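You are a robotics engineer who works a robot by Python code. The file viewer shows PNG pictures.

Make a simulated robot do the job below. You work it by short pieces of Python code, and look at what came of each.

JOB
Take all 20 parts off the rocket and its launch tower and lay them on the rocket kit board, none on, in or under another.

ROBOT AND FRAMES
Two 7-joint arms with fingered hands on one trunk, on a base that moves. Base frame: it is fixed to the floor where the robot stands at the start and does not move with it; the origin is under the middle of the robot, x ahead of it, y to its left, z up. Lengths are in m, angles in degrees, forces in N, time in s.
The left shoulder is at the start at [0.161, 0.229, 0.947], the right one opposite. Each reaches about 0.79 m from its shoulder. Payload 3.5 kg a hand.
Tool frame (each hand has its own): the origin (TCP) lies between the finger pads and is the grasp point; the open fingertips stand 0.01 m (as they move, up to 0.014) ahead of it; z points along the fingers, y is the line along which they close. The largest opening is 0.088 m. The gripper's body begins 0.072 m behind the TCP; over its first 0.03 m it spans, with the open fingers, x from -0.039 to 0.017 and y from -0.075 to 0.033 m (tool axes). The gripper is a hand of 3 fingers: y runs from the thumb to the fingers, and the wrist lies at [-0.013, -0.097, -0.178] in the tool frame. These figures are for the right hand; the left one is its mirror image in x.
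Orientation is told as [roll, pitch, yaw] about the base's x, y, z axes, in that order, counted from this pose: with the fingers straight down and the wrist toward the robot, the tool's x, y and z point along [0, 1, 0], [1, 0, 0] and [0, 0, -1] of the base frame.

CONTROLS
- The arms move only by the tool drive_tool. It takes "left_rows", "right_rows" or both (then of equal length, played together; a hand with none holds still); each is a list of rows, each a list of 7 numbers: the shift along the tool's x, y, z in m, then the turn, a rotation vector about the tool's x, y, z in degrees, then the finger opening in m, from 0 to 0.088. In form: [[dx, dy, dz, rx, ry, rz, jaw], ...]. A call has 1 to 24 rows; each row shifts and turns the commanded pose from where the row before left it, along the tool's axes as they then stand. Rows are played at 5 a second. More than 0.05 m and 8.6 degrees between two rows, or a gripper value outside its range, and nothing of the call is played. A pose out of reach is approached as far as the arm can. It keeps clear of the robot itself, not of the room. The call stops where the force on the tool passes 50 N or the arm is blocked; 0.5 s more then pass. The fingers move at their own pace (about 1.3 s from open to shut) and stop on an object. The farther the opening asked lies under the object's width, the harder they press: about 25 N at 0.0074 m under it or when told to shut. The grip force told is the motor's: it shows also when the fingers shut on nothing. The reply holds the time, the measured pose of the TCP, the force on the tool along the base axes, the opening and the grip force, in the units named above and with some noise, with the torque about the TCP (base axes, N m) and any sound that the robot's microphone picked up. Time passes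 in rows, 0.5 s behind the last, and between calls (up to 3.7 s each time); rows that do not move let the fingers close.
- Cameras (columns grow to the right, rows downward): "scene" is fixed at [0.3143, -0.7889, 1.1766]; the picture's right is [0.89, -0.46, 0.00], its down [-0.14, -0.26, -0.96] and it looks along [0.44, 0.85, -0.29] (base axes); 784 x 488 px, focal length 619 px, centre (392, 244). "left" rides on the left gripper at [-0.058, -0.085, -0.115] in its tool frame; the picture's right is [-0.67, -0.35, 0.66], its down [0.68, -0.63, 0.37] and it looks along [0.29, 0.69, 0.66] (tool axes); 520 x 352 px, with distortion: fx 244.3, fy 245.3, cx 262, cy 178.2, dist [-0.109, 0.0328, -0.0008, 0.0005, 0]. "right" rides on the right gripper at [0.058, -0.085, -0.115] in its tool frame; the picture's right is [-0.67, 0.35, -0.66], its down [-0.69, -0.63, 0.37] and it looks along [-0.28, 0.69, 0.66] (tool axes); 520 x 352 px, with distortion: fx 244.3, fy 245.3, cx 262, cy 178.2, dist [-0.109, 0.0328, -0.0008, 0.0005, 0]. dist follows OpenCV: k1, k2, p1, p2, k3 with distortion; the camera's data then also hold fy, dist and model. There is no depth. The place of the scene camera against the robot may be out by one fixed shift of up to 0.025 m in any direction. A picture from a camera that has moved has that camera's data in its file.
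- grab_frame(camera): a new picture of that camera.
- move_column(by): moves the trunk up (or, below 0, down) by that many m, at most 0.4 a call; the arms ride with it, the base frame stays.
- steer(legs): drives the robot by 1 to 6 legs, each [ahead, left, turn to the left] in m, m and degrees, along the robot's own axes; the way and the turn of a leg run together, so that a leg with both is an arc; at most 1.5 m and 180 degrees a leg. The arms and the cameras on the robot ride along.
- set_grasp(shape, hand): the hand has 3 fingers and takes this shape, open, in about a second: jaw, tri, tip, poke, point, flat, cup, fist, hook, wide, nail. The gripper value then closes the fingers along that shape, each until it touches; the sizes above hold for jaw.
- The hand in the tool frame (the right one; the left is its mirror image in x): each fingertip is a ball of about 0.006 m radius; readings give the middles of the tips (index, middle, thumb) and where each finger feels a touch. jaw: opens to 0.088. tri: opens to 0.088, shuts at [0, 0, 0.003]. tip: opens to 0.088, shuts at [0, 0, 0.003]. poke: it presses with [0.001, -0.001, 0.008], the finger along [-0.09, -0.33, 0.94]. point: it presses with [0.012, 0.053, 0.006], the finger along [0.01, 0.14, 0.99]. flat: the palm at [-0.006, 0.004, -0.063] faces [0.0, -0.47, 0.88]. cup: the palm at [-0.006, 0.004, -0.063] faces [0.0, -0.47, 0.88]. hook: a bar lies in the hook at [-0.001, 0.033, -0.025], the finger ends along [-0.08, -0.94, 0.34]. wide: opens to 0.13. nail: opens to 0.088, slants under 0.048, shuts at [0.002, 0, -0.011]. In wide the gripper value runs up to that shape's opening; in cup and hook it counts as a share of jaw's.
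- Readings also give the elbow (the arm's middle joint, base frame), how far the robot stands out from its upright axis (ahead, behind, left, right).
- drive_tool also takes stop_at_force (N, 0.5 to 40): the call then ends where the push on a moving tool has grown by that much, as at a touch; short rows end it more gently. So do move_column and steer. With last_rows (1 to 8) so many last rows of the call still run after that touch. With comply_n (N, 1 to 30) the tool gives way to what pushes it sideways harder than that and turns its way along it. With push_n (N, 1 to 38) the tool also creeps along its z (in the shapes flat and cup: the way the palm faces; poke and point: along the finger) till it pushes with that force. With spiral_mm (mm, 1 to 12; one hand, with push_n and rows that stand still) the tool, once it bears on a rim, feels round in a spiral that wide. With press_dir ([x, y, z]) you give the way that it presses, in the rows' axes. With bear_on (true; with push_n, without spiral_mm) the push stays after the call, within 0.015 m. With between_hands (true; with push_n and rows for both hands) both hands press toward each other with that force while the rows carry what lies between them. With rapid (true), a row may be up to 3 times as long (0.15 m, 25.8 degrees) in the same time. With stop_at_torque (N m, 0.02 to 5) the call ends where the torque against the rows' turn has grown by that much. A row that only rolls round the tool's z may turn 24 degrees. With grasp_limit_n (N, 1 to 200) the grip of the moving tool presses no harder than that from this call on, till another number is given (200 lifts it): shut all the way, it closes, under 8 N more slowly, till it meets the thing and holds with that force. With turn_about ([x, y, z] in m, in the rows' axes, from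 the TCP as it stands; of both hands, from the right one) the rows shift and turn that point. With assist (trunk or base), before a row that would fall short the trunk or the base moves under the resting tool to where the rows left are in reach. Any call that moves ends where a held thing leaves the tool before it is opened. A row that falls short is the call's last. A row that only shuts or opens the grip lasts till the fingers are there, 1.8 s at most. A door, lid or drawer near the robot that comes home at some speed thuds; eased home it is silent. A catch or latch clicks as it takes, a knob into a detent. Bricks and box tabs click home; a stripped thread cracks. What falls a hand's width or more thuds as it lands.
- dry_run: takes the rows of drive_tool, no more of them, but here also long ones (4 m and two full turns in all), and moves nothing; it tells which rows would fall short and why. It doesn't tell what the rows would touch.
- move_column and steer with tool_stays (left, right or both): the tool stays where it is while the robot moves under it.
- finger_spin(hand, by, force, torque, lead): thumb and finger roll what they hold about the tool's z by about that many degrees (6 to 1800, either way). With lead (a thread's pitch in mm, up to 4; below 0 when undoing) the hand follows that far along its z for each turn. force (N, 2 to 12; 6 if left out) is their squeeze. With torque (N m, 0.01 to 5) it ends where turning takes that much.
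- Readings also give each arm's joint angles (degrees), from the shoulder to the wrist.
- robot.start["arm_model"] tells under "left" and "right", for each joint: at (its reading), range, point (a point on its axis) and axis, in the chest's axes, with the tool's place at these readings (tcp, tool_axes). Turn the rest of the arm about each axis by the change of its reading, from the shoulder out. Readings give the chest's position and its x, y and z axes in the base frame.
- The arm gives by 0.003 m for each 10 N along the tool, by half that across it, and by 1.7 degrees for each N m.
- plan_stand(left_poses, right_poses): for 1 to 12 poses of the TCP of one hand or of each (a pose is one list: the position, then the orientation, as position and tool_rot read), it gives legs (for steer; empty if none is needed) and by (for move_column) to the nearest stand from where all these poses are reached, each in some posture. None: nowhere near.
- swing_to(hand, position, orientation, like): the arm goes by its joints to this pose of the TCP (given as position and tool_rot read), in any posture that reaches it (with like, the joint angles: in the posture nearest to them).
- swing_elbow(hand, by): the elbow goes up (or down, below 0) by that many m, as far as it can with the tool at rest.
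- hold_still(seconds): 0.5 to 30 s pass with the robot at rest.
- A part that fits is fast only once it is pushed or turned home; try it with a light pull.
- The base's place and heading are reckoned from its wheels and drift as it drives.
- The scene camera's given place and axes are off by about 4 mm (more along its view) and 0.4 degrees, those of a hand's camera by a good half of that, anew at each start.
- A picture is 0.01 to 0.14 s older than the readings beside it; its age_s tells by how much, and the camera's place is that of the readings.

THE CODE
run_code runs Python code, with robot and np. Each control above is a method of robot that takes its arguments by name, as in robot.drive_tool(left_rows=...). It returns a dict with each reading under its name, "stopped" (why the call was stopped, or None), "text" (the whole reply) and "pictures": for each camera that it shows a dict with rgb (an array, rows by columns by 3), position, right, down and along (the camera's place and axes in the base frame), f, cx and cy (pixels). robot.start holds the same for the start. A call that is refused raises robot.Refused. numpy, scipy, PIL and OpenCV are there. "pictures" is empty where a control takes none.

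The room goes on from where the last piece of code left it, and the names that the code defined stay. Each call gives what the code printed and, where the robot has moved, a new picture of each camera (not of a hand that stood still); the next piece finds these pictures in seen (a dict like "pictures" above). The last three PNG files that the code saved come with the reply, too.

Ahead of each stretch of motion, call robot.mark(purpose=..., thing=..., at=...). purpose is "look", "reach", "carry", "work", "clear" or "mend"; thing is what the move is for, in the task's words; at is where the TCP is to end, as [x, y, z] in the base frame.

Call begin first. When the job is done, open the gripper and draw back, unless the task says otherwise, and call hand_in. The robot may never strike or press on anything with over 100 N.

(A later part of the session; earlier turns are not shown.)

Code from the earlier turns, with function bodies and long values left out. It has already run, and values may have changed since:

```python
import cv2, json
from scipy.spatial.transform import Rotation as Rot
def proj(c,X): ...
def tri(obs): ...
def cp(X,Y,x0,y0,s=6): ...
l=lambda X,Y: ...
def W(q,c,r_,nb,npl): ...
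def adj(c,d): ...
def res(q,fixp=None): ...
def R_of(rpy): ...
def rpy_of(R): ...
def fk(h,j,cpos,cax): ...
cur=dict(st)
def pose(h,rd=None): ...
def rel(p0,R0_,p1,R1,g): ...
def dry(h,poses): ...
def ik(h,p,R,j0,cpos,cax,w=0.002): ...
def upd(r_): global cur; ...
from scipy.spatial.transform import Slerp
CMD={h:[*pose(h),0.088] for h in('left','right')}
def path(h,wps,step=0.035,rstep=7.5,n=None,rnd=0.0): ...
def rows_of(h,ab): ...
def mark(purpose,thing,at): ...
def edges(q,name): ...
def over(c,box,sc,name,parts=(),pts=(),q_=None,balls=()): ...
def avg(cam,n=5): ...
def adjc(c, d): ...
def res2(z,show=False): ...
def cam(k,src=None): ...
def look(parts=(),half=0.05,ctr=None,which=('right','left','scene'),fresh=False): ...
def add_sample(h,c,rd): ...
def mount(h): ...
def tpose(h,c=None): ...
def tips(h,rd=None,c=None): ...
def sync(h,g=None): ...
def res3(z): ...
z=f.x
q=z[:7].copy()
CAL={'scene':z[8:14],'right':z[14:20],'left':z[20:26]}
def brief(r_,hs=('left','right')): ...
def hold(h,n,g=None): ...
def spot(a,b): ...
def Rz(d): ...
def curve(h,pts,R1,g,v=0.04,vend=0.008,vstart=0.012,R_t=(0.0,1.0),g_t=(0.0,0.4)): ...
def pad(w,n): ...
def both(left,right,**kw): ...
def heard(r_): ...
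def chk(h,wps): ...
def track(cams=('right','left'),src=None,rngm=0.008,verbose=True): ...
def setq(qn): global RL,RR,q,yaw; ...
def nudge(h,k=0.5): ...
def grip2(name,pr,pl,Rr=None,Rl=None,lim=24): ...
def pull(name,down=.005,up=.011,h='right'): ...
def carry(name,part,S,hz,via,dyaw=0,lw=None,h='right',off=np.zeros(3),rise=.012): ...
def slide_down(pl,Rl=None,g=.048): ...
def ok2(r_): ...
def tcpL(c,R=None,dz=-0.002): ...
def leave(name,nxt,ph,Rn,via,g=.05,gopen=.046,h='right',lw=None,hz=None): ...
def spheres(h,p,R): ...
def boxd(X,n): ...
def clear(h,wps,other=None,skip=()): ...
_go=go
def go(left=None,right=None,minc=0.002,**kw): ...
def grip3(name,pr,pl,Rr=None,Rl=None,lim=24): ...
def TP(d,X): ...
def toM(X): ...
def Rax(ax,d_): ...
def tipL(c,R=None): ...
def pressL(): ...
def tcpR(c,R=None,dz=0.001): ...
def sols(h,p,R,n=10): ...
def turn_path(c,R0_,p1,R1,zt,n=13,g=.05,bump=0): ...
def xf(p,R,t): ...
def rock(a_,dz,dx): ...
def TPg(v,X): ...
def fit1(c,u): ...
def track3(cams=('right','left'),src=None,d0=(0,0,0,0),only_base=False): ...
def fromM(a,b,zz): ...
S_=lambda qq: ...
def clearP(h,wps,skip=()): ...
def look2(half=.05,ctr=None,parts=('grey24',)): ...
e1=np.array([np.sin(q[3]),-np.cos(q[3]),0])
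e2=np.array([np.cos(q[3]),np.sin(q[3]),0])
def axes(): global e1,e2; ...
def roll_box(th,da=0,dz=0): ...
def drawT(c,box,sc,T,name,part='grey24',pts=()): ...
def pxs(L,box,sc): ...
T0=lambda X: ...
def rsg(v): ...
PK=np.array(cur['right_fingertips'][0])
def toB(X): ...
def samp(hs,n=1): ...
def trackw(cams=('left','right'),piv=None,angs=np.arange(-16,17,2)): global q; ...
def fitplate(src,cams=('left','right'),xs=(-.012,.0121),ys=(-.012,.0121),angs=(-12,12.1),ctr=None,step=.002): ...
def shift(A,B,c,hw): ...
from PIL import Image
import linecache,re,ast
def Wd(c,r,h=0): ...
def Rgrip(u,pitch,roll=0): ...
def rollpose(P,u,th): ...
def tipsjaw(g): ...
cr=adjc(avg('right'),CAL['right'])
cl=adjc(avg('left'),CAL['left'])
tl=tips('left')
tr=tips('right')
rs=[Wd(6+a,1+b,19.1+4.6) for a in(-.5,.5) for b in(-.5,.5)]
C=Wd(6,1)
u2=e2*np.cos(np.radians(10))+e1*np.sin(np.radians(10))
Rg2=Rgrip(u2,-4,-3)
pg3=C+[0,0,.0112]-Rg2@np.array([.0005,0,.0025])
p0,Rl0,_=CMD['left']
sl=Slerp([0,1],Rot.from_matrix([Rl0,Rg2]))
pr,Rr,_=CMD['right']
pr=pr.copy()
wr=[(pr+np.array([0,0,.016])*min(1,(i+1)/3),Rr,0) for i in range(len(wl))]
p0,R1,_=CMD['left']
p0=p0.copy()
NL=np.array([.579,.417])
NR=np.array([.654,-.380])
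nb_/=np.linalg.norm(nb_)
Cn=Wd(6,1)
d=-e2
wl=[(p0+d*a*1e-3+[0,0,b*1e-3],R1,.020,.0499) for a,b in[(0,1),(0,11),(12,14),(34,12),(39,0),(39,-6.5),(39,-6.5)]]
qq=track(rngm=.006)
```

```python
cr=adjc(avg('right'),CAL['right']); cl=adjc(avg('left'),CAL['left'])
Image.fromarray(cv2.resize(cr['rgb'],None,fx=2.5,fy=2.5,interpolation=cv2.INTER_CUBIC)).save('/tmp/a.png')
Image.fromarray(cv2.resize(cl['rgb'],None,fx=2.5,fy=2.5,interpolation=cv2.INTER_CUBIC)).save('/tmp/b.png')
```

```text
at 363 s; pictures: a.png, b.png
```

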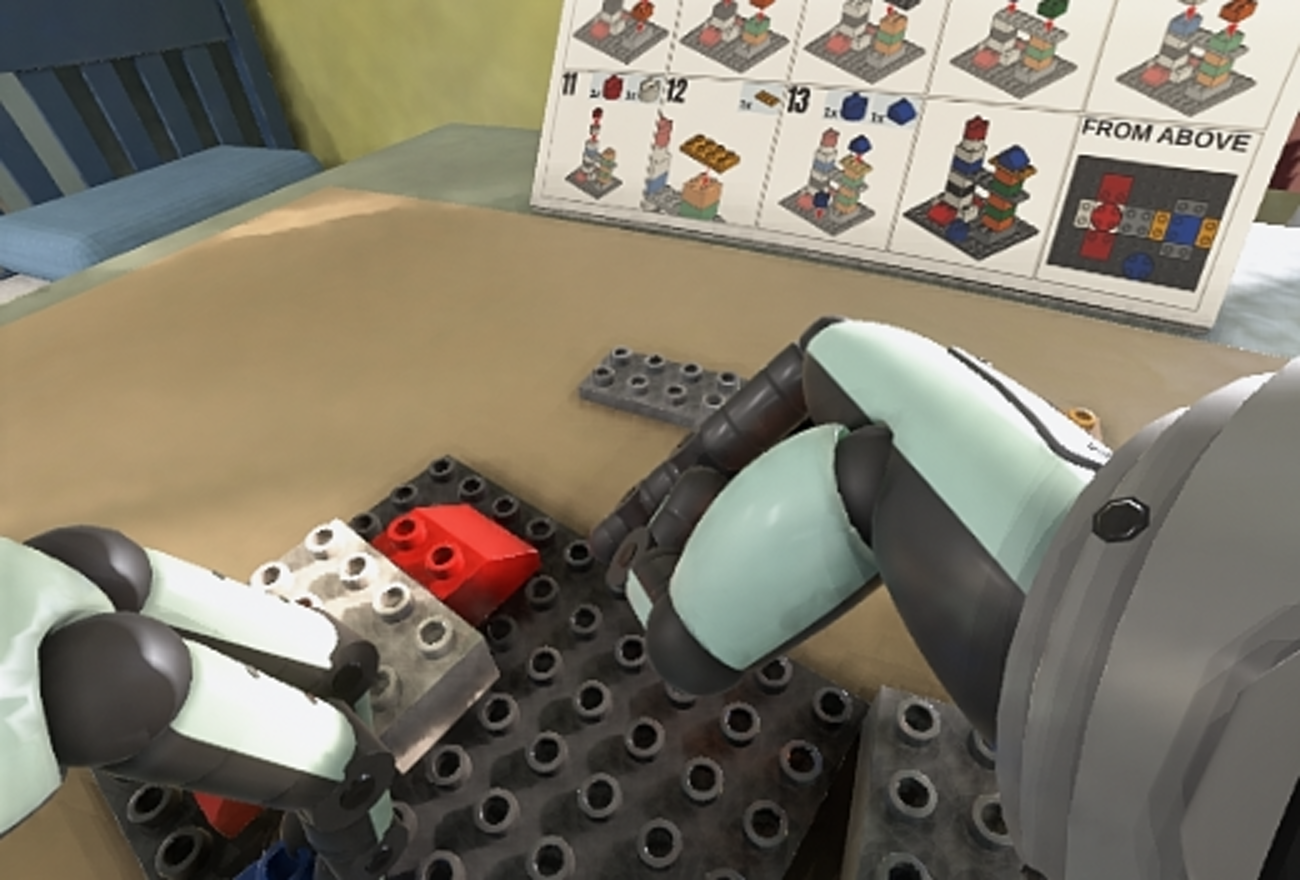

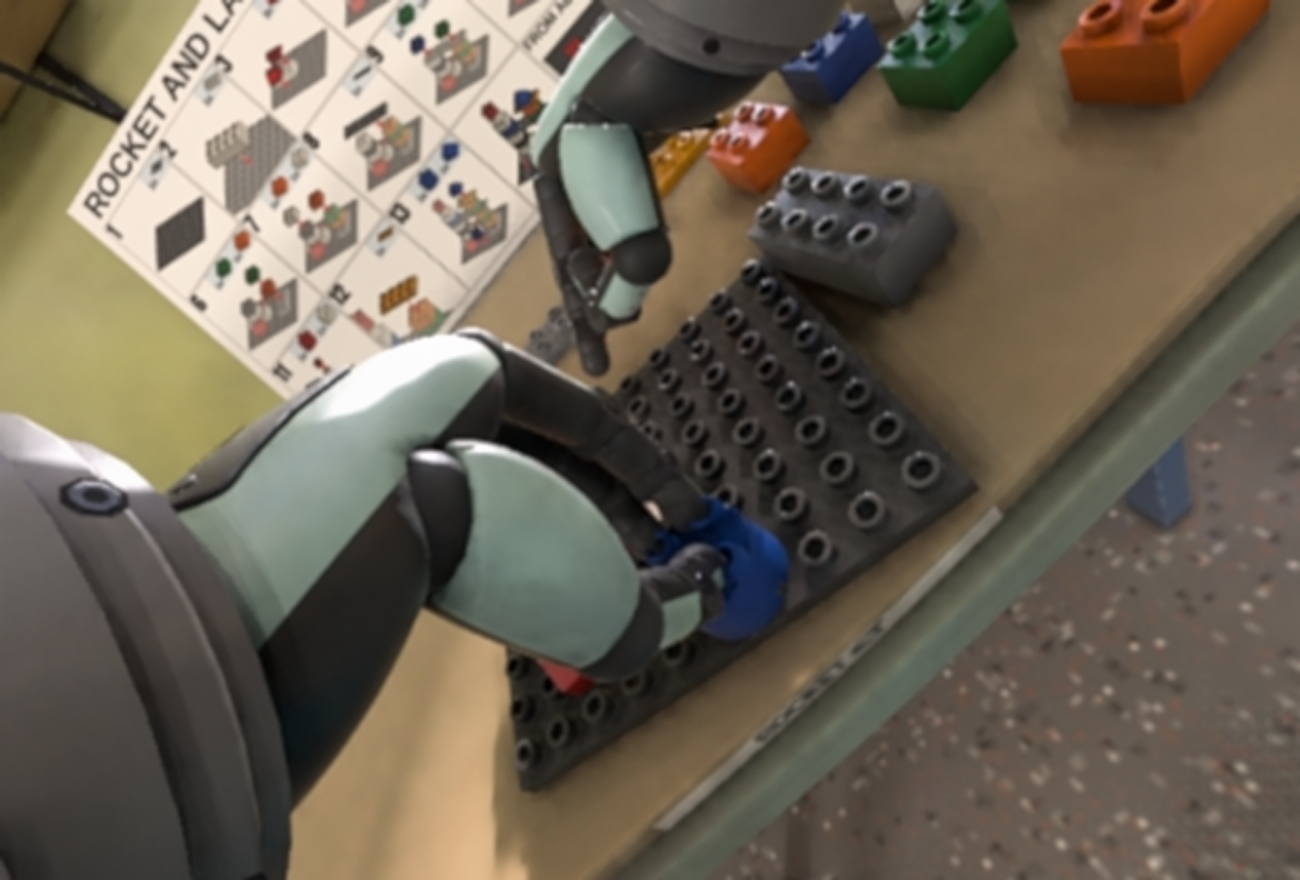

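```python
from scipy.optimize import least_squares
def fitpts(obs_,q0):
    def res(d):
        qq=q0.copy(); qq[0]+=d[0]; qq[1]+=d[1]; qq[3]+=d[2]
        return np.concatenate([proj(c,W(qq,a,b,0,0)+[0,0,h*1e-3])[0]-((np.array(uv)+.5)/s-.5) for c,a,b,h,uv,s in obs_])
    m=least_squares(res,[0,0,0]); qq=q0.copy(); qq[0]+=m.x[0]; qq[1]+=m.x[1]; qq[3]+=m.x[2]; print('res',m.fun.round(1)); return qq
qq=fitpts([(cl,9.5,.5,4.6,(921,468),2.5),(cl,9.5,7.5,4.6,(752,270),2.5),(cl,.5,.5,4.6,(525,752),2.5),(cr,.5,7.5,4.6,(441,466),2.5),(cr,9.5,7.5,4.6,(833,703),2.5)],q)
setq(qq); axes(); qq=track(rngm=.002); setq(qq); axes()
print(q[:2]-z[:2],np.degrees(q[3]-z[3]))
print(toB(tips('left')),toB(tips('right')))
for c_,r2 in[(0,0),(10,0),(10,8),(0,8)]: print(c_,r2,Wd(c_,r2).round(4),round((Wd(c_,r2)[:2]-NL)@nb_,4))
look(('blueround','rednear','white24','redfar','base'),.09,ctr=Wd(5,4,5),which=('right','left'))
```

```text
res [-0.4 -0.5 -0.9  0.4 -0.4 -0.1 -0.4 -0.1  0.5  0.9]
track ('right', 'left') [0.2 0.3] -0.2 score 46.6 at0 45.5
[-0.02503725  0.00182001] -12.07722018168276
[[ 6.23  1.8  21.1 ]
 [ 5.29  1.93 19.4 ]
 [ 6.04  0.55 21.1 ]] [[ 5.4   7.4  21.2 ]
 [ 7.77  7.92 43.3 ]
 [ 7.01  7.66 49.5 ]]
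0 0 [0.64   0.1146 0.8164] 0.0324
10 0 [ 0.6269 -0.0426  0.8164] 0.0047
10 8 [ 0.7527 -0.0531  0.8164] 0.1289
0 8 [0.7657 0.1041 0.8164] 0.1566
at 363 s; pictures: a.png
```

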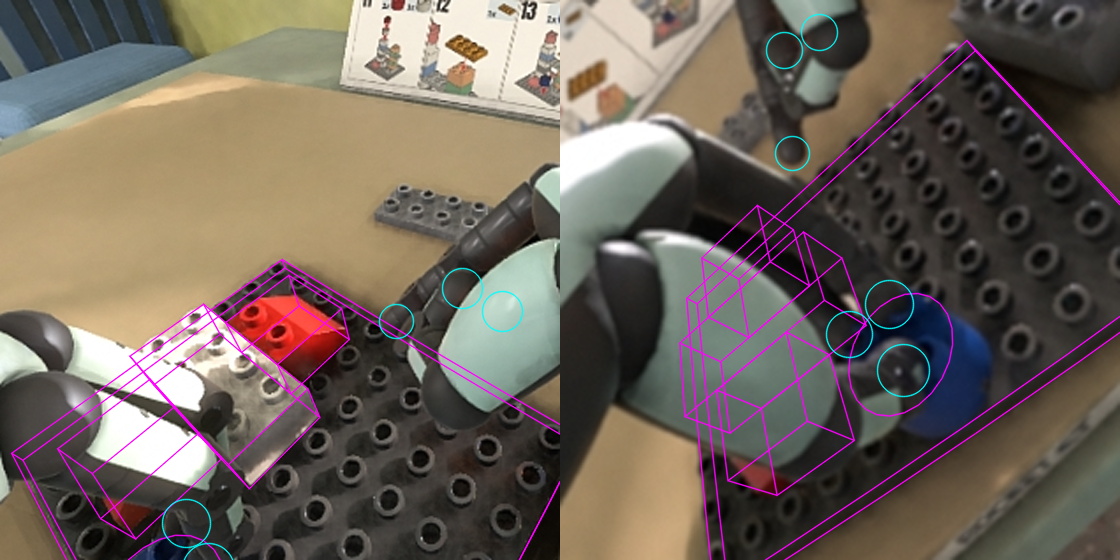

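```python
samp('left',6)
srcs={k:''.join(v[2]) for k,v in linecache.cache.items() if k.startswith('code') and len(v)>2}
ks_=sorted(srcs,key=lambda k:int(k[4:]))
print(ks_[-1])
for k in ks_:
    if 'samp(' in srcs[k] or 'hold_still' in srcs[k]: print(k,[l.strip()[:150] for l in srcs[k].split('\n') if 'mark(' in l or 'samp(' in l or 'hold_still' in l][:4])
```

```text
363.4 l [1.4, 3.7, 35.7] [2.28, 4.31, 35.47] 0.0206 3.5 [[-5.3, 13.9, 1.3], [8.9, 17.2, 2.7], [-0.7, -4.7, -0.2]] [[-0.0057, 0.0144, 0.005], [0.0067, 0.0163, 0.0087], [-0.0047, -0.0043, 0.0033]]
363.9 l [0.2, 4.4, 36.0] [0.89, 3.94, 35.88] 0.0206 1.2 [[-5.2, 14.7, 3.6], [10.8, 17.9, 3.3], [-0.5, -3.8, -1.2]] [[-0.005, 0.0149, 0.005], [0.0073, 0.016, 0.0076], [-0.0049, -0.005, 0.0032]]
364.4 l [1.3, 4.2, 34.2] [1.27, 3.82, 35.01] 0.0214 5.3 [[-4.5, 14.0, 2.2], [9.5, 16.5, 3.0], [-1.2, -4.7, -1.4]] [[-0.0052, 0.0141, 0.0054], [0.0074, 0.0153, 0.008], [-0.0051, -0.0049, 0.0035]]
364.9 l [2.0, 3.8, 35.0] [2.01, 3.82, 34.51] 0.0208 4.9 [[-4.5, 14.0, 2.2], [8.9, 17.1, 3.2], [-1.2, -4.7, -1.4]] [[-0.0056, 0.0143, 0.0053], [0.006, 0.015, 0.0092], [-0.005, -0.0055, 0.0028]]
365.4 l [2.3, 2.5, 35.2] [2.08, 3.12, 34.68] 0.0199 2.9 [[-4.9, 13.5, 3.3], [9.3, 18.2, 3.5], [-1.2, -4.7, -1.4]] [[-0.005, 0.0148, 0.0053], [0.0063, 0.016, 0.0092], [-0.0047, -0.0045, 0.0026]]
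365.9 l [1.5, 3.2, 34.5] [1.41, 3.51, 35.44] 0.0198 1.1 [[-5.2, 14.7, 3.4], [9.6, 16.3, 4.0], [-1.2, -4.7, -1.4]] [[-0.0045, 0.0156, 0.005], [0.0055, 0.0156, 0.0083], [-0.0056, -0.0046, 0.0028]]
code178
code97 ["mark('mend','long grey brick, let go',pR+[0,0,.012])", "r_=upd(robot.hold_still(seconds=.5)); print(r_['left_force'],r_.get('left_mean force'),r_['left_moment'],r_['left_fingertips'],r_.get('left_touch'),r_"]
code117 ["r_=upd(robot.hold_still(seconds=.5)); ft=np.array(r_['right_fingertips'])"]
code118 ["r_=upd(robot.hold_still(seconds=.5)); ft=np.array(r_['right_fingertips'])"]
code121 ["r_=upd(robot.hold_still(seconds=.5)); ft=np.array(r_['right_fingertips'])", "mark('mend','grey 2x4 brick',p2)"]
code126 ['def samp(h,n=1):', "r_=upd(robot.hold_still(seconds=.5)); ft=np.array(r_[h+'_fingertips'])", "samp('right',2)"]
code136 ["samp('right',1); print('   L',cur['left_force'],cur.get('left_mean force'),cur.get('left_touch'))"]
code159 ["samp('right',1); print('   L',cur['left_force'],cur.get('left_mean force'),cur.get('left_touch'))"]
code160 ['def samp(hs,n=1):', 'r_=upd(robot.hold_still(seconds=.5))', "mark('reach','blue round brick',pl2)", "samp('left right',2)"]
code174 ["mark('mend','blue round brick',pg3)", "samp('left',2)"]
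code178 ["samp('left',6)", "if 'samp(' in srcs[k] or 'hold_still' in srcs[k]: print(k,[l.strip()[:150] for l in srcs[k].split('\\n') if 'mark(' in l or 'samp(' in l or 'hold_still"]
at 366 s; pictures: scene
```

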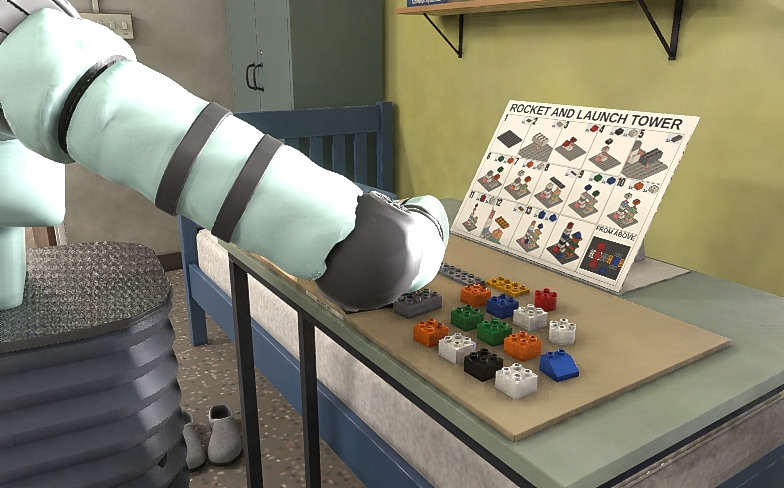

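```python
pa,Ra=tpose('left'); p0,R1,g0=CMD['left']
qt=z[:7].copy(); qt[0]+=.004; qt[1]+=.006
Cn=Wd(6,1); Ct=W(qt,6,1,0,0); dth=np.degrees(qt[3]-q[3]); print(Ct-Cn,dth)
ps=np.r_[p0[:2]+.5*(pa[:2]-p0[:2]),.8355]
wl=[((p0+ps)/2,R1,g0,.0499),(ps,R1,g0,.0499)]
for t in(.12,.3,.52,.74,.9,1,1,1):
    Q=Rz(dth*t); wl.append((Cn+(Ct-Cn)*t*1.04+Q@(ps-Cn),Q@R1,g0,.0499))
print(chk('left',wl),clear('left',wl))
mark('mend','base plate, back to its place',wl[-1][0])
r_=_go(left=wl)
samp('left',3)
setq(qt); axes()
src={k:avg(k,3) for k in('left','right')}
qq=fitplate(src,xs=(-.008,.0081),ys=(-.008,.0081),angs=(-12,6.1)); setq(qq); axes(); setq(track(rngm=.002)); axes()
print(q[:2]-z[:2],np.degrees(q[3]-z[3])); print(toB(tips('left')),toB(tips('right'))[0])
look(('blueround','rednear','white24','redfar','base'),.09,ctr=Wd(5,4,5),which=('right','left'))
```

```text
[ 0.0325789  -0.00569893  0.        ] 12.07722018168276
[30, 29, 30, 32, 34, 32, 31, 31, 31, 31] ((np.float64(0.029), 'blueround', 7, 0), (np.float64(0.027), 'hand', [3, 0], 7))
t 367.6 stopped: stopped in row 6 (left hand): the held thing left the tool; the commanded pose is now the measured one ['left_touch: [-, -, [-0.0022, -0.0171, 0.0073]]', 'stopped in row 6 (left hand): the held thing left the tool; the commanded pose is now the measured one']
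  l [0.6588 0.0159 0.8426] [-3.1 -3.7  3.7] F [2.3, 1.2, 5.6] M [-0.01, 0.05, 0.02] gap 0.0198 grip 0.1 err [0. 0. 0.]
  r [0.7529 0.0159 0.8377] [46.2 -0.4 11.7] F [-0.9, 0.2, -0.2] M [-0.02, -0.02, -0.05] gap 0.0001 grip 0.2 err [ 0.9 -0.5  0.3]
368.1 l [1.0, 0.1, 7.3] [1.74, 0.9, 5.97] 0.0198 0.1 [[-5.2, 16.4, 2.6], [8.5, 16.3, 3.4], [-0.1, -16.4, 3.4]] [None, None, [-0.0012, -0.0178, 0.0072]]
368.6 l [2.0, 0.8, 6.4] [2.12, 0.93, 6.41] 0.0198 0.0 [[-5.2, 16.4, 2.6], [8.5, 16.3, 3.4], [-0.1, -16.4, 3.4]] [None, None, [-0.0021, -0.018, 0.0067]]
369.1 l [2.5, 0.1, 6.9] [2.46, 0.84, 6.59] 0.0198 0.0 [[-5.2, 16.4, 2.6], [8.5, 16.3, 3.4], [-0.1, -16.4, 3.4]] [None, None, [-0.0006, -0.0184, 0.0071]]
[(np.float32(33.3), -8, -8, np.float64(-10.5)), (np.float32(26.8), -8, -8, np.float64(-12.0)), (np.float32(25.7), -8, 8, np.float64(-10.5)), (np.float32(22.8), 8, -8, np.float64(-10.5)), (np.float32(22.5), -6, 8, np.float64(-12.0))]
track ('right', 'left') [-0.3  0.5] -0.13 score 35.7 at0 33.7
[-0.00432096 -0.00150732] -10.629629284157561
[[ 6.17  1.45 25.1 ]
 [ 5.31  1.35 23.6 ]
 [ 6.1  -0.64 21.9 ]] [ 5.37  6.2  20.5 ]
at 369 s; pictures: scene, left, a.png
```

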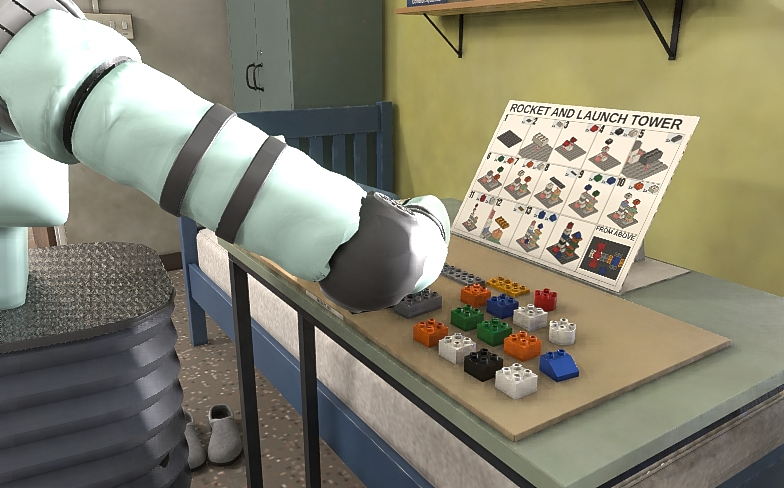

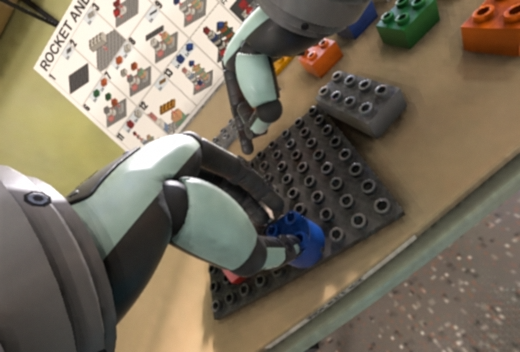

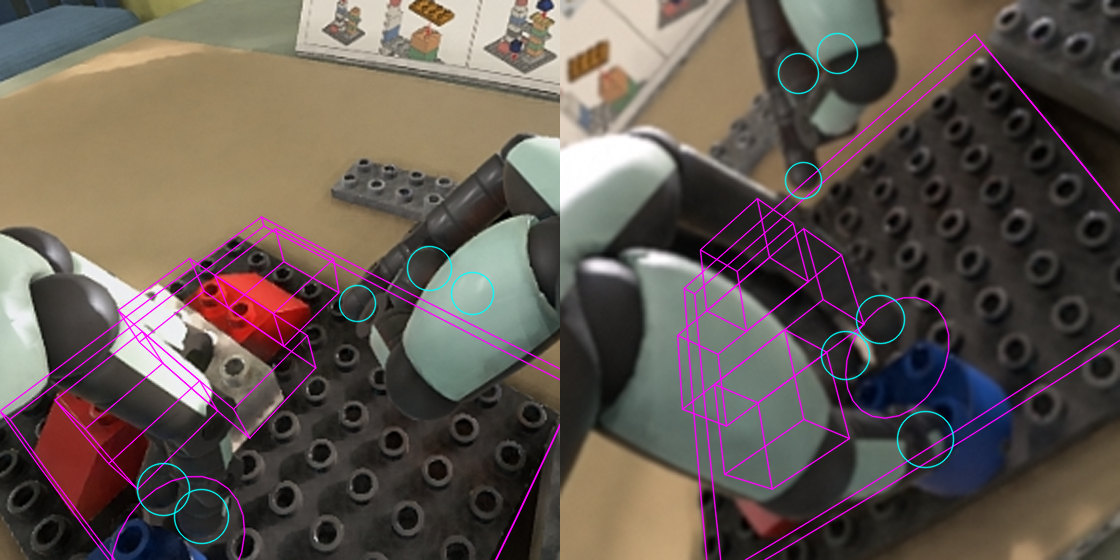

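```python
qq=q.copy(); qq[:3]-=e2*q[4]; setq(qq); axes(); setq(track(rngm=.002)); axes()
print(q[:2]-z[:2],np.degrees(q[3]-z[3])); print(toB(tips('left')),toB(tips('right'))[0])
for c_,r2 in[(0,0),(10,0),(10,8),(0,8)]: print(c_,r2,Wd(c_,r2).round(4),round((Wd(c_,r2)[:2]-NL)@nb_,4))
look(('blueround','rednear','white24','redfar','base'),.09,ctr=Wd(5,4,5),which=('right','left'))
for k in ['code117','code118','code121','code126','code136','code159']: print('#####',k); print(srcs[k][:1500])
```

```text
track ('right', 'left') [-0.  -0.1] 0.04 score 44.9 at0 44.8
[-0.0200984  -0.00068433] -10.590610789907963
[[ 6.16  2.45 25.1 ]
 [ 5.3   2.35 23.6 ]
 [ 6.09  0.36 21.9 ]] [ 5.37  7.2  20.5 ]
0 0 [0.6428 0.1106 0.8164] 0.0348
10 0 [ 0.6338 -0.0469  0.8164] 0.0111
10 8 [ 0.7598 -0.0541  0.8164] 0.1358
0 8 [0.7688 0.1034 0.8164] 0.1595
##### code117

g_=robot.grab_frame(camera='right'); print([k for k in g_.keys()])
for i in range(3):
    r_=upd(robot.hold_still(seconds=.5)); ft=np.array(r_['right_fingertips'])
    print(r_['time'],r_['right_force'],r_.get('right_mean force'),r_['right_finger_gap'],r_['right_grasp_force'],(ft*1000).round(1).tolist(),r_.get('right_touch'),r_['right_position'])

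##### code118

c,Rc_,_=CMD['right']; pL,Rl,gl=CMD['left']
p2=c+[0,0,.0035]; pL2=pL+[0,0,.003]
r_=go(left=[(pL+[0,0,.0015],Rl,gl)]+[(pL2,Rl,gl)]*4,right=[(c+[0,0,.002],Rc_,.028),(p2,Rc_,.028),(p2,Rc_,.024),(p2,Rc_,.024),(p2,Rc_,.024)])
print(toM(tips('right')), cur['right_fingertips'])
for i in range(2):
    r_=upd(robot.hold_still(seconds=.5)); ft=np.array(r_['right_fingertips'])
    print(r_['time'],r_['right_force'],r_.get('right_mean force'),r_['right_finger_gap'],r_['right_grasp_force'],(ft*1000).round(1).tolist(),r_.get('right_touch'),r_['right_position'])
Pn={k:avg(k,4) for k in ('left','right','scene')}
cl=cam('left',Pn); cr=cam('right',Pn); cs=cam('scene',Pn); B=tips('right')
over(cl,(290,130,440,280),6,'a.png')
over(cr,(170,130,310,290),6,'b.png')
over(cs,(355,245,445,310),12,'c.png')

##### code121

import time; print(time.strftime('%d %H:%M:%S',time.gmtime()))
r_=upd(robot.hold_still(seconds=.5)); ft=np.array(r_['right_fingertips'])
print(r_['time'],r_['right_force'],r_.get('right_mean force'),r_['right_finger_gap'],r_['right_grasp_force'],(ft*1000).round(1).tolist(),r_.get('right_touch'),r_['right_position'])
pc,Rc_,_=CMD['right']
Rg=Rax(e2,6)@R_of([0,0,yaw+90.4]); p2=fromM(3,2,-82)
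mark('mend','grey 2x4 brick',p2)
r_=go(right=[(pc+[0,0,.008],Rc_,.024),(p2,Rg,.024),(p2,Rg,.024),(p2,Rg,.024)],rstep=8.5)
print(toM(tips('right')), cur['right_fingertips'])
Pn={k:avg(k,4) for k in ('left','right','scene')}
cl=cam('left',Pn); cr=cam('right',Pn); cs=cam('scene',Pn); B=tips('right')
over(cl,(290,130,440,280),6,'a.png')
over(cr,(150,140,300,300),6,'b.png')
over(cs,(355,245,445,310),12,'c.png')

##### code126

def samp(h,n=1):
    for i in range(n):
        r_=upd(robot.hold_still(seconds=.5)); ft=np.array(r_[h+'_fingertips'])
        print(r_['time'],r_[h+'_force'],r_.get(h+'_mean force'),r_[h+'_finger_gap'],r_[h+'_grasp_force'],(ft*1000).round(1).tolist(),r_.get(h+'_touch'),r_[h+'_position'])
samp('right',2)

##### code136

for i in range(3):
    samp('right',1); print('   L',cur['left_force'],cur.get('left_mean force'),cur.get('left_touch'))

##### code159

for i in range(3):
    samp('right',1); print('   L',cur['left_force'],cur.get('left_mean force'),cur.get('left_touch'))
at 369 s; pictures: a.png
```

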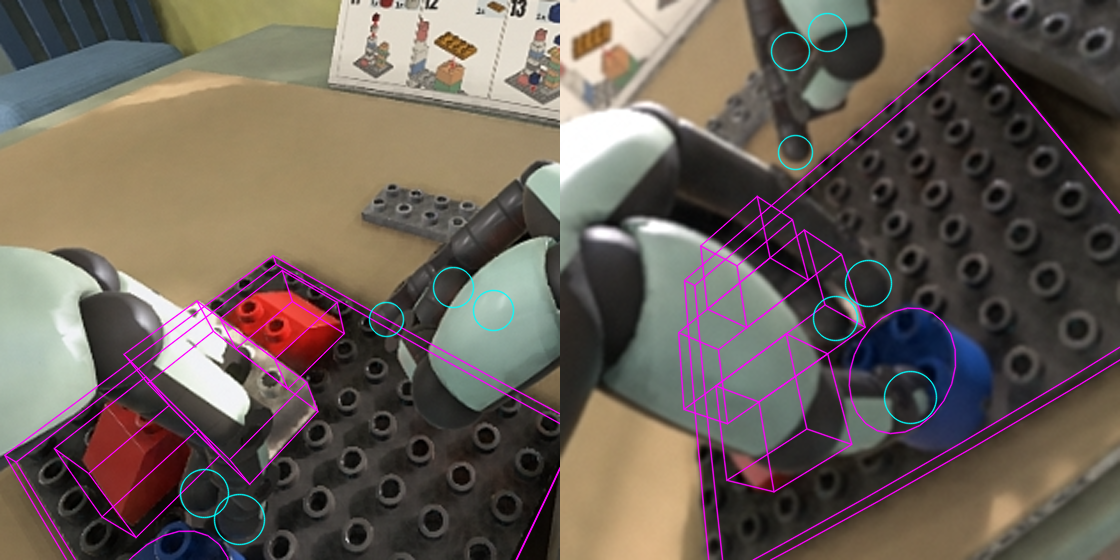

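```python
sync('left'); print(PK)
cpos=np.array(cur['chest position']); cax=cur['chest axes']
def pk(tip,R): return np.array(tip)-R@PK
for yw in(15,25,35,45):
  for rl in (40,46,52):
    R1=R_of([rl,0,yw]); w=curve('right',[pk(Wd(7.3,5,22),R1),pk(Wd(8,2.2,18),R1),pk(Wd(8,2,6),R1)],R1,0,v=.03)
    print(yw,rl,chk('right',w),clear('right',w),clearP('right',w))
```

```text
[0.0021 0.     0.0029]
15 40 [31, 28, 23, 18, 16, 15] ((np.float64(0.025), 'base', 7, 5), (np.float64(-0.006), 'hand', [0, 0], 5)) (np.float64(0.014), 'grey24', 7, 5)
15 46 [32, 31, 27, 24, 22, 24] ((np.float64(0.021), 'base', 7, 5), (np.float64(0.006), 'hand', [0, 0], 4)) (np.float64(0.008), 'grey24', 7, 5)
15 52 [34, 34, 32, 30, 30, 34] ((np.float64(0.016), 'base', 7, 5), (np.float64(0.016), 'hand', [0, 0], 4)) (np.float64(0.002), 'grey24', 7, 5)
25 40 [36, 37, 35, 33, 34, 38] ((np.float64(0.025), 'base', 7, 5), (np.float64(0.009), 'hand', [0, 0], 4)) (np.float64(0.017), 'grey24', 7, 5)
25 46 [38, 41, 41, 41, 43, 45] ((np.float64(0.02), 'base', 7, 5), (np.float64(0.019), 'hand', [0, 0], 4)) (np.float64(0.01), 'grey24', 7, 5)
25 52 [40, 46, 48, 45, 45, 41] ((np.float64(0.015), 'base', 7, 5), (np.float64(0.03), 'hand', [0, 0], 4)) (np.float64(0.004), 'grey24', 7, 5)
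35 40 [42, 50, 49, 45, 35, 28] ((np.float64(0.025), 'base', 7, 5), (np.float64(0.022), 'hand', [0, 0], 4)) (np.float64(0.02), 'grey24', 7, 5)
35 46 [44, 50, 42, 37, 31, 26] ((np.float64(0.02), 'base', 7, 5), (np.float64(0.033), 'hand', [0, 0], 4)) (np.float64(0.014), 'grey24', 2, 5)
35 52 [47, 44, 38, 34, 30, 26] ((np.float64(0.015), 'base', 7, 5), (np.float64(0.042), 'hand', [0, 0], 3)) (np.float64(0.006), 'grey24', 2, 5)
45 40 [49, 38, 31, 27, 22, 18] ((np.float64(0.025), 'base', 7, 5), (np.float64(0.033), 'hand', [7, 7], 5)) (np.float64(0.021), 'grey24', 2, 5)
45 46 [53, 35, 30, 26, 22, 20] ((np.float64(0.02), 'base', 7, 5), (np.float64(0.039), 'hand', [7, 7], 4)) (np.float64(0.014), 'grey24', 2, 5)
45 52 [53, 34, 29, 26, 23, 21] ((np.float64(0.015), 'base', 7, 5), (np.float64(0.044), 'hand', [7, 7], 4)) (np.float64(0.005), 'grey24', 2, 5)
at 369 s; pictures: none, as the robot has not moved
```

```python
Rh=R_of([43,0,32]); w=curve('right',[pk(Wd(7.3,5,22),Rh),pk(Wd(8,2.2,18),Rh),pk(Wd(8,2,8),Rh),pk(Wd(8,2,3),Rh)],Rh,0,v=.03,R_t=(0,.8))
print(chk('right',w),clear('right',w),clearP('right',w))
mark('mend','base plate, back to its place',w[-1][0])
r_=_go(right=w,rstep=8.5)
samp('left right',3)
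print(toB(tips('left')),toB(tips('right'))[0])
qq=track(rngm=.004)
look(('blueround','rednear','white24','redfar','base'),.07,ctr=Wd(7,2,5),which=('right','left'))
```

```text
[44, 51, 42, 36, 31, 31] ((np.float64(0.02), 'base', 7, 5), (np.float64(0.027), 'hand', [0, 0], 4)) (np.float64(0.014), 'grey24', 7, 5)
t 370.8 stopped: None ['left_touch: [-, -, [0.0001, -0.0207, 0.0061]]', 'right_touch: [[-0.0029, 0.003, 0.0064], -, -]']
  l [0.6574 0.0164 0.8414] [-3.1 -3.8  3.8] F [-0.3, 0.2, 1.0] M [-0.01, 0.05, -0.01] gap 0.0217 grip 0.1 err [-1.7  0.8 -1.3]
  r [ 0.6707 -0.0225  0.8216] [42.9 -0.1 32.1] F [0.8, 0.3, 3.1] M [-0.13, 0.02, 0.04] gap 0.0001 grip 0.1 err [ 1.7 -2.3  1.5]
371.3 l [-3.4, 2.0, 5.4] [-2.14, 0.14, 3.95] 0.019 0.1 [[-5.2, 16.4, 2.6], [8.5, 16.3, 3.4], [1.9, -17.6, 2.2]] None
371.3 r [0.7, 0.2, 9.8] [0.5, 0.1, 7.11] 0.0001 0.1 [[2.4, 0.4, 2.7], [-8.1, -2.8, -39.5], [5.1, -3.3, -34.7]] None
371.8 l [-0.2, 0.6, 1.6] [-1.6, 1.03, 4.01] 0.0215 0.1 [[-5.2, 16.4, 2.6], [8.5, 16.3, 3.4], [0.4, -17.6, 2.5]] [None, None, [0.0014, -0.0192, 0.0062]]
371.8 r [2.0, 0.4, 3.0] [0.75, -0.35, 6.87] 0.0001 0.2 [[2.4, 0.4, 2.7], [-8.1, -2.8, -39.5], [5.1, -3.3, -34.7]] [[-0.0025, 0.0016, 0.0074], None, None]
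372.3 l [-1.5, 1.3, 4.6] [-1.24, 0.75, 2.78] 0.0215 0.1 [[-5.2, 16.4, 2.6], [8.5, 16.3, 3.4], [0.4, -17.6, 2.5]] None
372.3 r [1.4, -1.0, 11.1] [1.13, -0.56, 7.16] 0.0001 0.0 [[2.4, 0.4, 2.7], [-8.1, -2.8, -39.5], [5.1, -3.3, -34.7]] None
[[ 6.16  2.39 23.6 ]
 [ 5.3   2.28 22.1 ]
 [ 6.07  0.21 21.2 ]] [8.08 2.08 7.  ]
track ('right', 'left') [ 0.6 -0.1] 0.36 score 36.2 at0 32.8
at 372 s; pictures: scene, right, a.png
```

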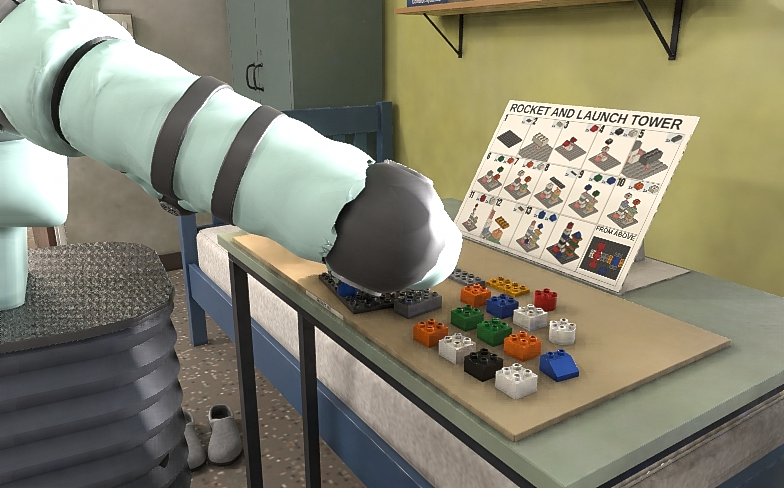

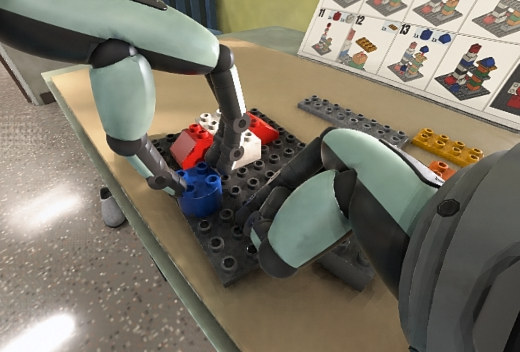

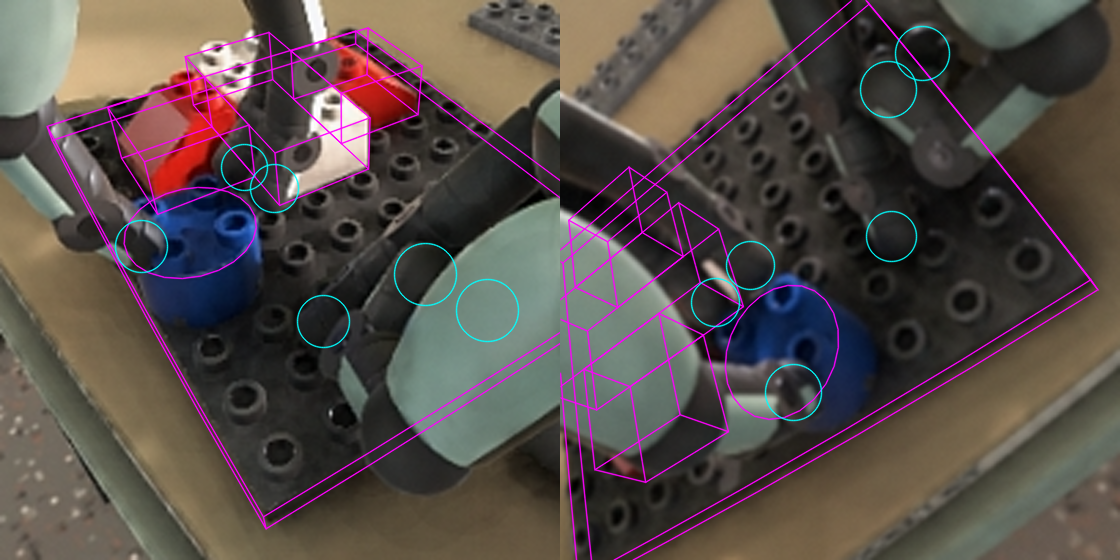

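```python
setq(qq); axes()
qt=z[:7].copy(); qt[0]+=.004; qt[1]+=.005
dth=np.degrees(qt[3]-q[3]); c0=q[:3].copy(); dv=qt[:3]-c0
pl,Rl,gl=CMD['left']; pr,Rr,_=CMD['right']; pl=pl.copy(); pr=pr.copy()
wl=[];wr=[]
for t in(.12,.3,.52,.74,.9,1,1):
    Q=Rz(dth*t); ov=np.array([.003,0,0])*t
    wl.append((c0+dv*t+Q@(pl-c0)+ov,Rl,gl,.0499)); wr.append((c0+dv*t+Q@(pr-c0)+ov+[0,0,.001],Rr,0,.0499))
for dz in(.006,.014,.016):
    wl.append(wl[-1]); wr.append((wr[6][0]+[0,0,dz],Rr,0,.0499))
print(chk('left',wl),chk('right',wr),clear('left',wl,wr)[1],clearP('right',wr))
mark('mend','base plate, back to its place',wr[6][0])
r_=_go(left=wl,right=wr)
samp('left',3)
qo=q.copy(); setq(qt); axes()
src={k:avg(k,3) for k in('left','right')}
qq=fitplate(src,xs=(-.008,.0081),ys=(-.008,.0081),angs=(-7.5,6.1)); setq(qq); axes(); setq(track(rngm=.002)); axes()
print(q[:2]-z[:2],np.degrees(q[3]-z[3])); print(toB(tips('left')),toB(tips('right'))[0])
look(('blueround','rednear','white24','redfar','base'),.08,ctr=Wd(6,3,5),which=('right','left'))
```

```text
[33, 34, 35, 36, 37, 38, 38, 38, 38, 38] [4, 2, '!', '!', '!', '!', '!', '!', '!', '!'] (np.float64(0.028), 'hand', [0, 0], 0) (np.float64(0.012), 'grey24', 7, 5)
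t 373.6 stopped: None ['left_touch: [-, -, [0.0019, -0.0191, 0.0073]]', 'right_touch: [[-0.002, 0.0019, 0.007], -, -]', 'right hand out of reach, approached as far as the arm can: row 4 (row 4: joint 7 at its end (1 is at the shoulder); short by 0.005 m and 0.0 degrees)']
  l [0.6783 0.0137 0.8413] [-3.2 -3.8  3.8] F [-4.2, 0.3, 5.2] M [0.01, 0.17, 0.0] gap 0.02 grip 0.1 err [-10.1  -0.3  -1.4]
  r [ 0.6901 -0.0215  0.8212] [42.9  0.1 32.1] F [0.5, -0.9, 2.3] M [0.01, 0.0, 0.01] gap 0.0001 grip 0.0 err [-14.4  -2.  -15.9]
374.1 l [-4.4, 0.9, 5.1] [-3.78, 0.5, 5.52] 0.02 0.1 [[-5.2, 16.4, 2.6], [8.5, 16.3, 3.4], [1.1, -18.5, 3.1]] [None, None, [0.0026, -0.0194, 0.0071]]
374.6 l [-5.5, 2.1, 4.8] [-4.32, 1.72, 5.33] 0.0189 0.1 [[-5.2, 16.4, 2.6], [8.5, 16.3, 3.4], [-0.6, -16.8, 3.0]] [None, None, [0.0012, -0.0182, 0.0066]]
375.1 l [-3.9, 2.4, 5.2] [-3.77, 1.89, 4.97] 0.0202 0.1 [[-5.2, 16.4, 2.6], [8.5, 16.3, 3.4], [0.1, -15.9, 1.6]] [None, None, [0.0014, -0.0177, 0.0075]]
[(np.float32(8.0), -2, 4, np.float64(-7.5)), (np.float32(7.8), -4, -8, np.float64(-7.5)), (np.float32(7.6), -6, -6, np.float64(-7.5)), (np.float32(7.4), -4, -6, np.float64(-7.5)), (np.float32(7.4), -4, 4, np.float64(-7.5))]
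track ('right', 'left') [0.9 1.8] -3.63 score 25.4 at0 8.6
[0.002916  0.0108267] -11.125455899512234
[[ 7.05  2.28 22.7 ]
 [ 6.19  2.17 21.2 ]
 [ 6.98  0.21 21.3 ]] [8.86 2.16 5.7 ]
at 375 s; pictures: scene, right, left, a.png
```

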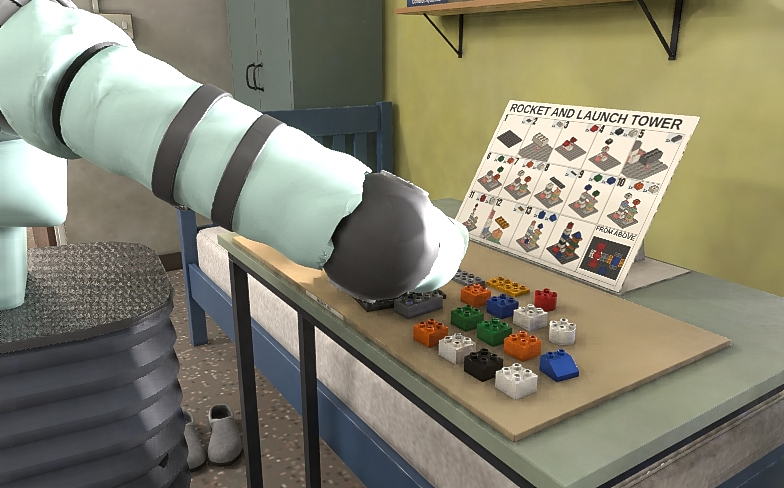

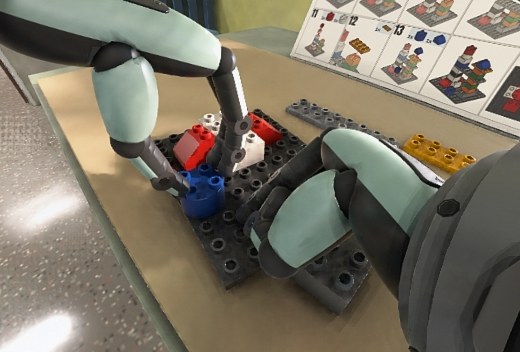

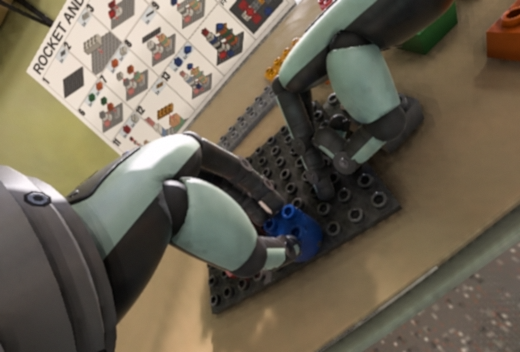

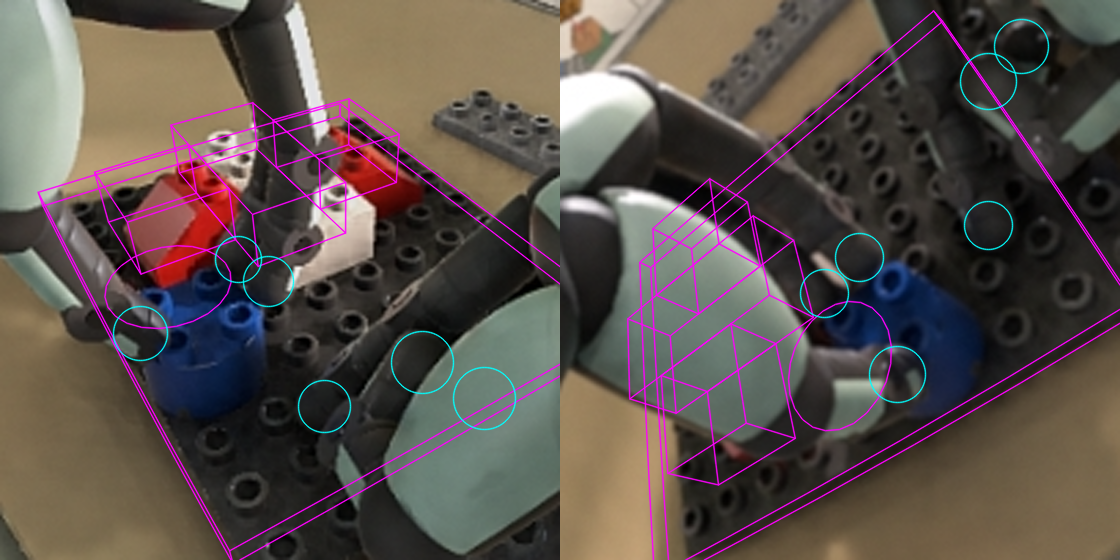

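```python
qq=q.copy(); qq[:3]+=e1*q[4]; setq(qq); axes(); setq(track(rngm=.004)); axes()
print(q[:2]-z[:2],np.degrees(q[3]-z[3])); print(toB(tips('left')),toB(tips('right'))[0])
CMD['left']=list(wl[3][:3]); CMD['right']=list(wr[3][:3])
brief(cur if 'text' in cur else r_)
samp('left right',3)
print(cur['right_joint angles'],cur['left_joint angles'])
look(('blueround','rednear','white24','redfar','base'),.08,ctr=Wd(6,3,5),which=('right','left'))
```

```text
track ('right', 'left') [ 0. -0.] 0.05 score 30.6 at0 30.6
[ 0.00191033 -0.00493726] -11.075910273616799
[[ 6.05  2.28 22.7 ]
 [ 5.19  2.17 21.2 ]
 [ 5.97  0.2  21.3 ]] [7.85 2.16 5.7 ]
t 375.1 stopped: None ['left_mean force: [-3.77, 1.89, 4.97]', 'left_touch: [-, -, [0.0014, -0.0177, 0.0075]]', 'right_mean force: [0.2, -1.25, 4.17]', 'right_touch: [[-0.0023, 0.0043, 0.0089], -, -]']
  l [0.6783 0.0135 0.8404] [-3.1 -3.7  3.6] F [-3.9, 2.4, 5.2] M [-0.02, 0.08, -0.03] gap 0.0202 grip 0.1 err [-2.4 -0.8 -2.4]
  r [ 0.6914 -0.023   0.8231] [42.9  0.1 32.1] F [0.2, -1.8, 5.1] M [0.02, -0.02, 0.0] gap 0.0001 grip 0.0 err [-3.8 -3.1  2. ]
375.6 l [-3.6, 1.2, 3.7] [-3.53, 2.11, 4.81] 0.0204 0.1 [[-5.2, 16.4, 2.6], [8.5, 16.3, 3.4], [0.1, -15.9, 1.6]] [None, None, [0.0008, -0.0173, 0.007]]
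375.6 r [1.3, -1.1, 5.6] [0.37, -0.64, 4.24] 0.0001 0.1 [[1.8, 2.0, 3.0], [-8.1, -2.8, -39.5], [5.1, -3.3, -34.7]] [[-0.0029, 0.0033, 0.008], None, None]
376.1 l [-2.9, 0.3, 4.3] [-3.27, 1.64, 4.31] 0.0204 0.1 [[-5.2, 16.4, 2.6], [8.5, 16.3, 3.4], [0.1, -15.9, 1.6]] [None, None, [0.0008, -0.0183, 0.0081]]
376.1 r [1.7, 0.0, 4.9] [0.87, -0.51, 5.12] 0.0001 0.0 [[1.8, 2.0, 3.0], [-8.1, -2.8, -39.5], [5.1, -3.3, -34.7]] [[-0.0028, 0.0032, 0.0078], None, None]
376.6 l [-3.1, 1.4, 5.0] [-4.02, 1.67, 5.12] 0.0195 0.1 [[-5.2, 16.4, 2.6], [8.5, 16.3, 3.4], [0.0, -15.8, 3.1]] [None, None, [0.001, -0.018, 0.0072]]
376.6 r [1.2, 0.3, 4.4] [0.8, 0.69, 4.52] 0.0001 0.1 [[1.7, 1.3, 3.1], [-8.1, -2.8, -39.5], [5.1, -3.3, -34.7]] [[-0.0037, 0.0029, 0.0084], None, None]
[56.8, 46.3, -69.6, 90.7, -87.8, 29.7, -173.1] [47.0, 21.8, -55.1, 109.2, 45.8, -115.8, 112.5]
at 377 s; pictures: scene, a.png
```

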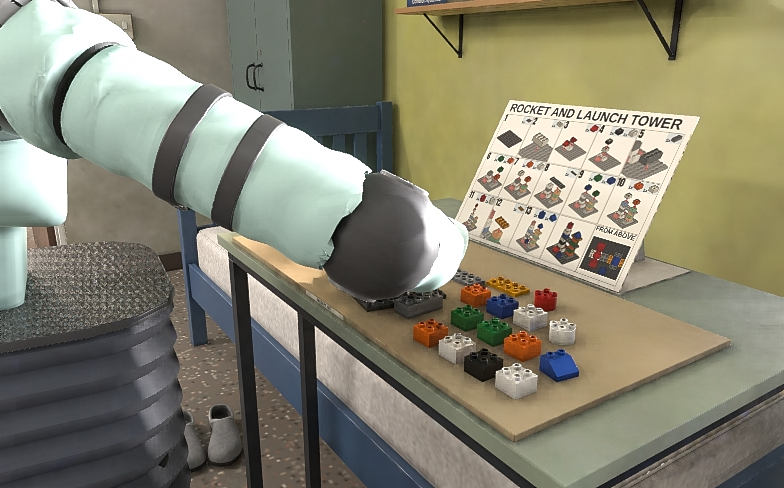

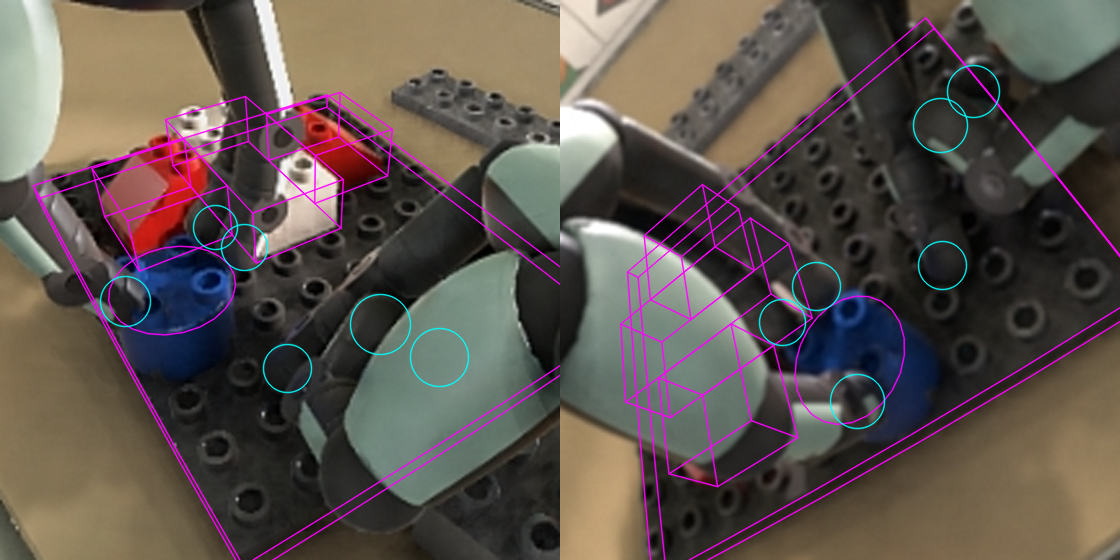

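```python
cpos=np.array(cur['chest position']); cax=cur['chest axes']
tr0=tips('right')[0]; C=Wd(6,1)
for yw,rl in[(15,46),(15,52),(20,46),(20,52),(24,50)]:
    R1=R_of([rl,0,yw]); sl=Slerp([0,1],Rot.from_matrix([CMD['right'][1],R1]))
    wr=[(pk(Wd(8,2,3),sl(t).as_matrix()),sl(t).as_matrix(),0) for t in(.33,.66,1)]
    o=[]
    for dy,lr in[(0,-8),(0,-15),(-10,-8),(-10,-12)]:
        u3=Rz(dy)@e2; Rg3=Rgrip(u3,0,lr); pg=C+[0,0,.013]-Rg3@np.array([.001,0,.003])
        o.append(clear('left',[(pg,Rg3,0)],[wr[-1]])[1][0])
    print(yw,rl,chk('right',wr),clearP('right',wr)[0],o)
```

```text
15 46 [14, 45, 30] 0.005 [np.float64(0.027), np.float64(0.041), np.float64(0.043), np.float64(0.048)]
15 52 [8, 28, 42] -0.001 [np.float64(0.04), np.float64(0.055), np.float64(0.051), np.float64(0.054)]
20 46 [7, 24, 45] 0.005 [np.float64(0.035), np.float64(0.049), np.float64(0.043), np.float64(0.046)]
20 52 [2, 8, 16] -0.001 [np.float64(0.048), np.float64(0.059), np.float64(0.049), np.float64(0.052)]
24 50 [0, 2, 5] 0.001 [np.float64(0.05), np.float64(0.055), np.float64(0.046), np.float64(0.048)]
at 377 s; pictures: none, as the robot has not moved
```

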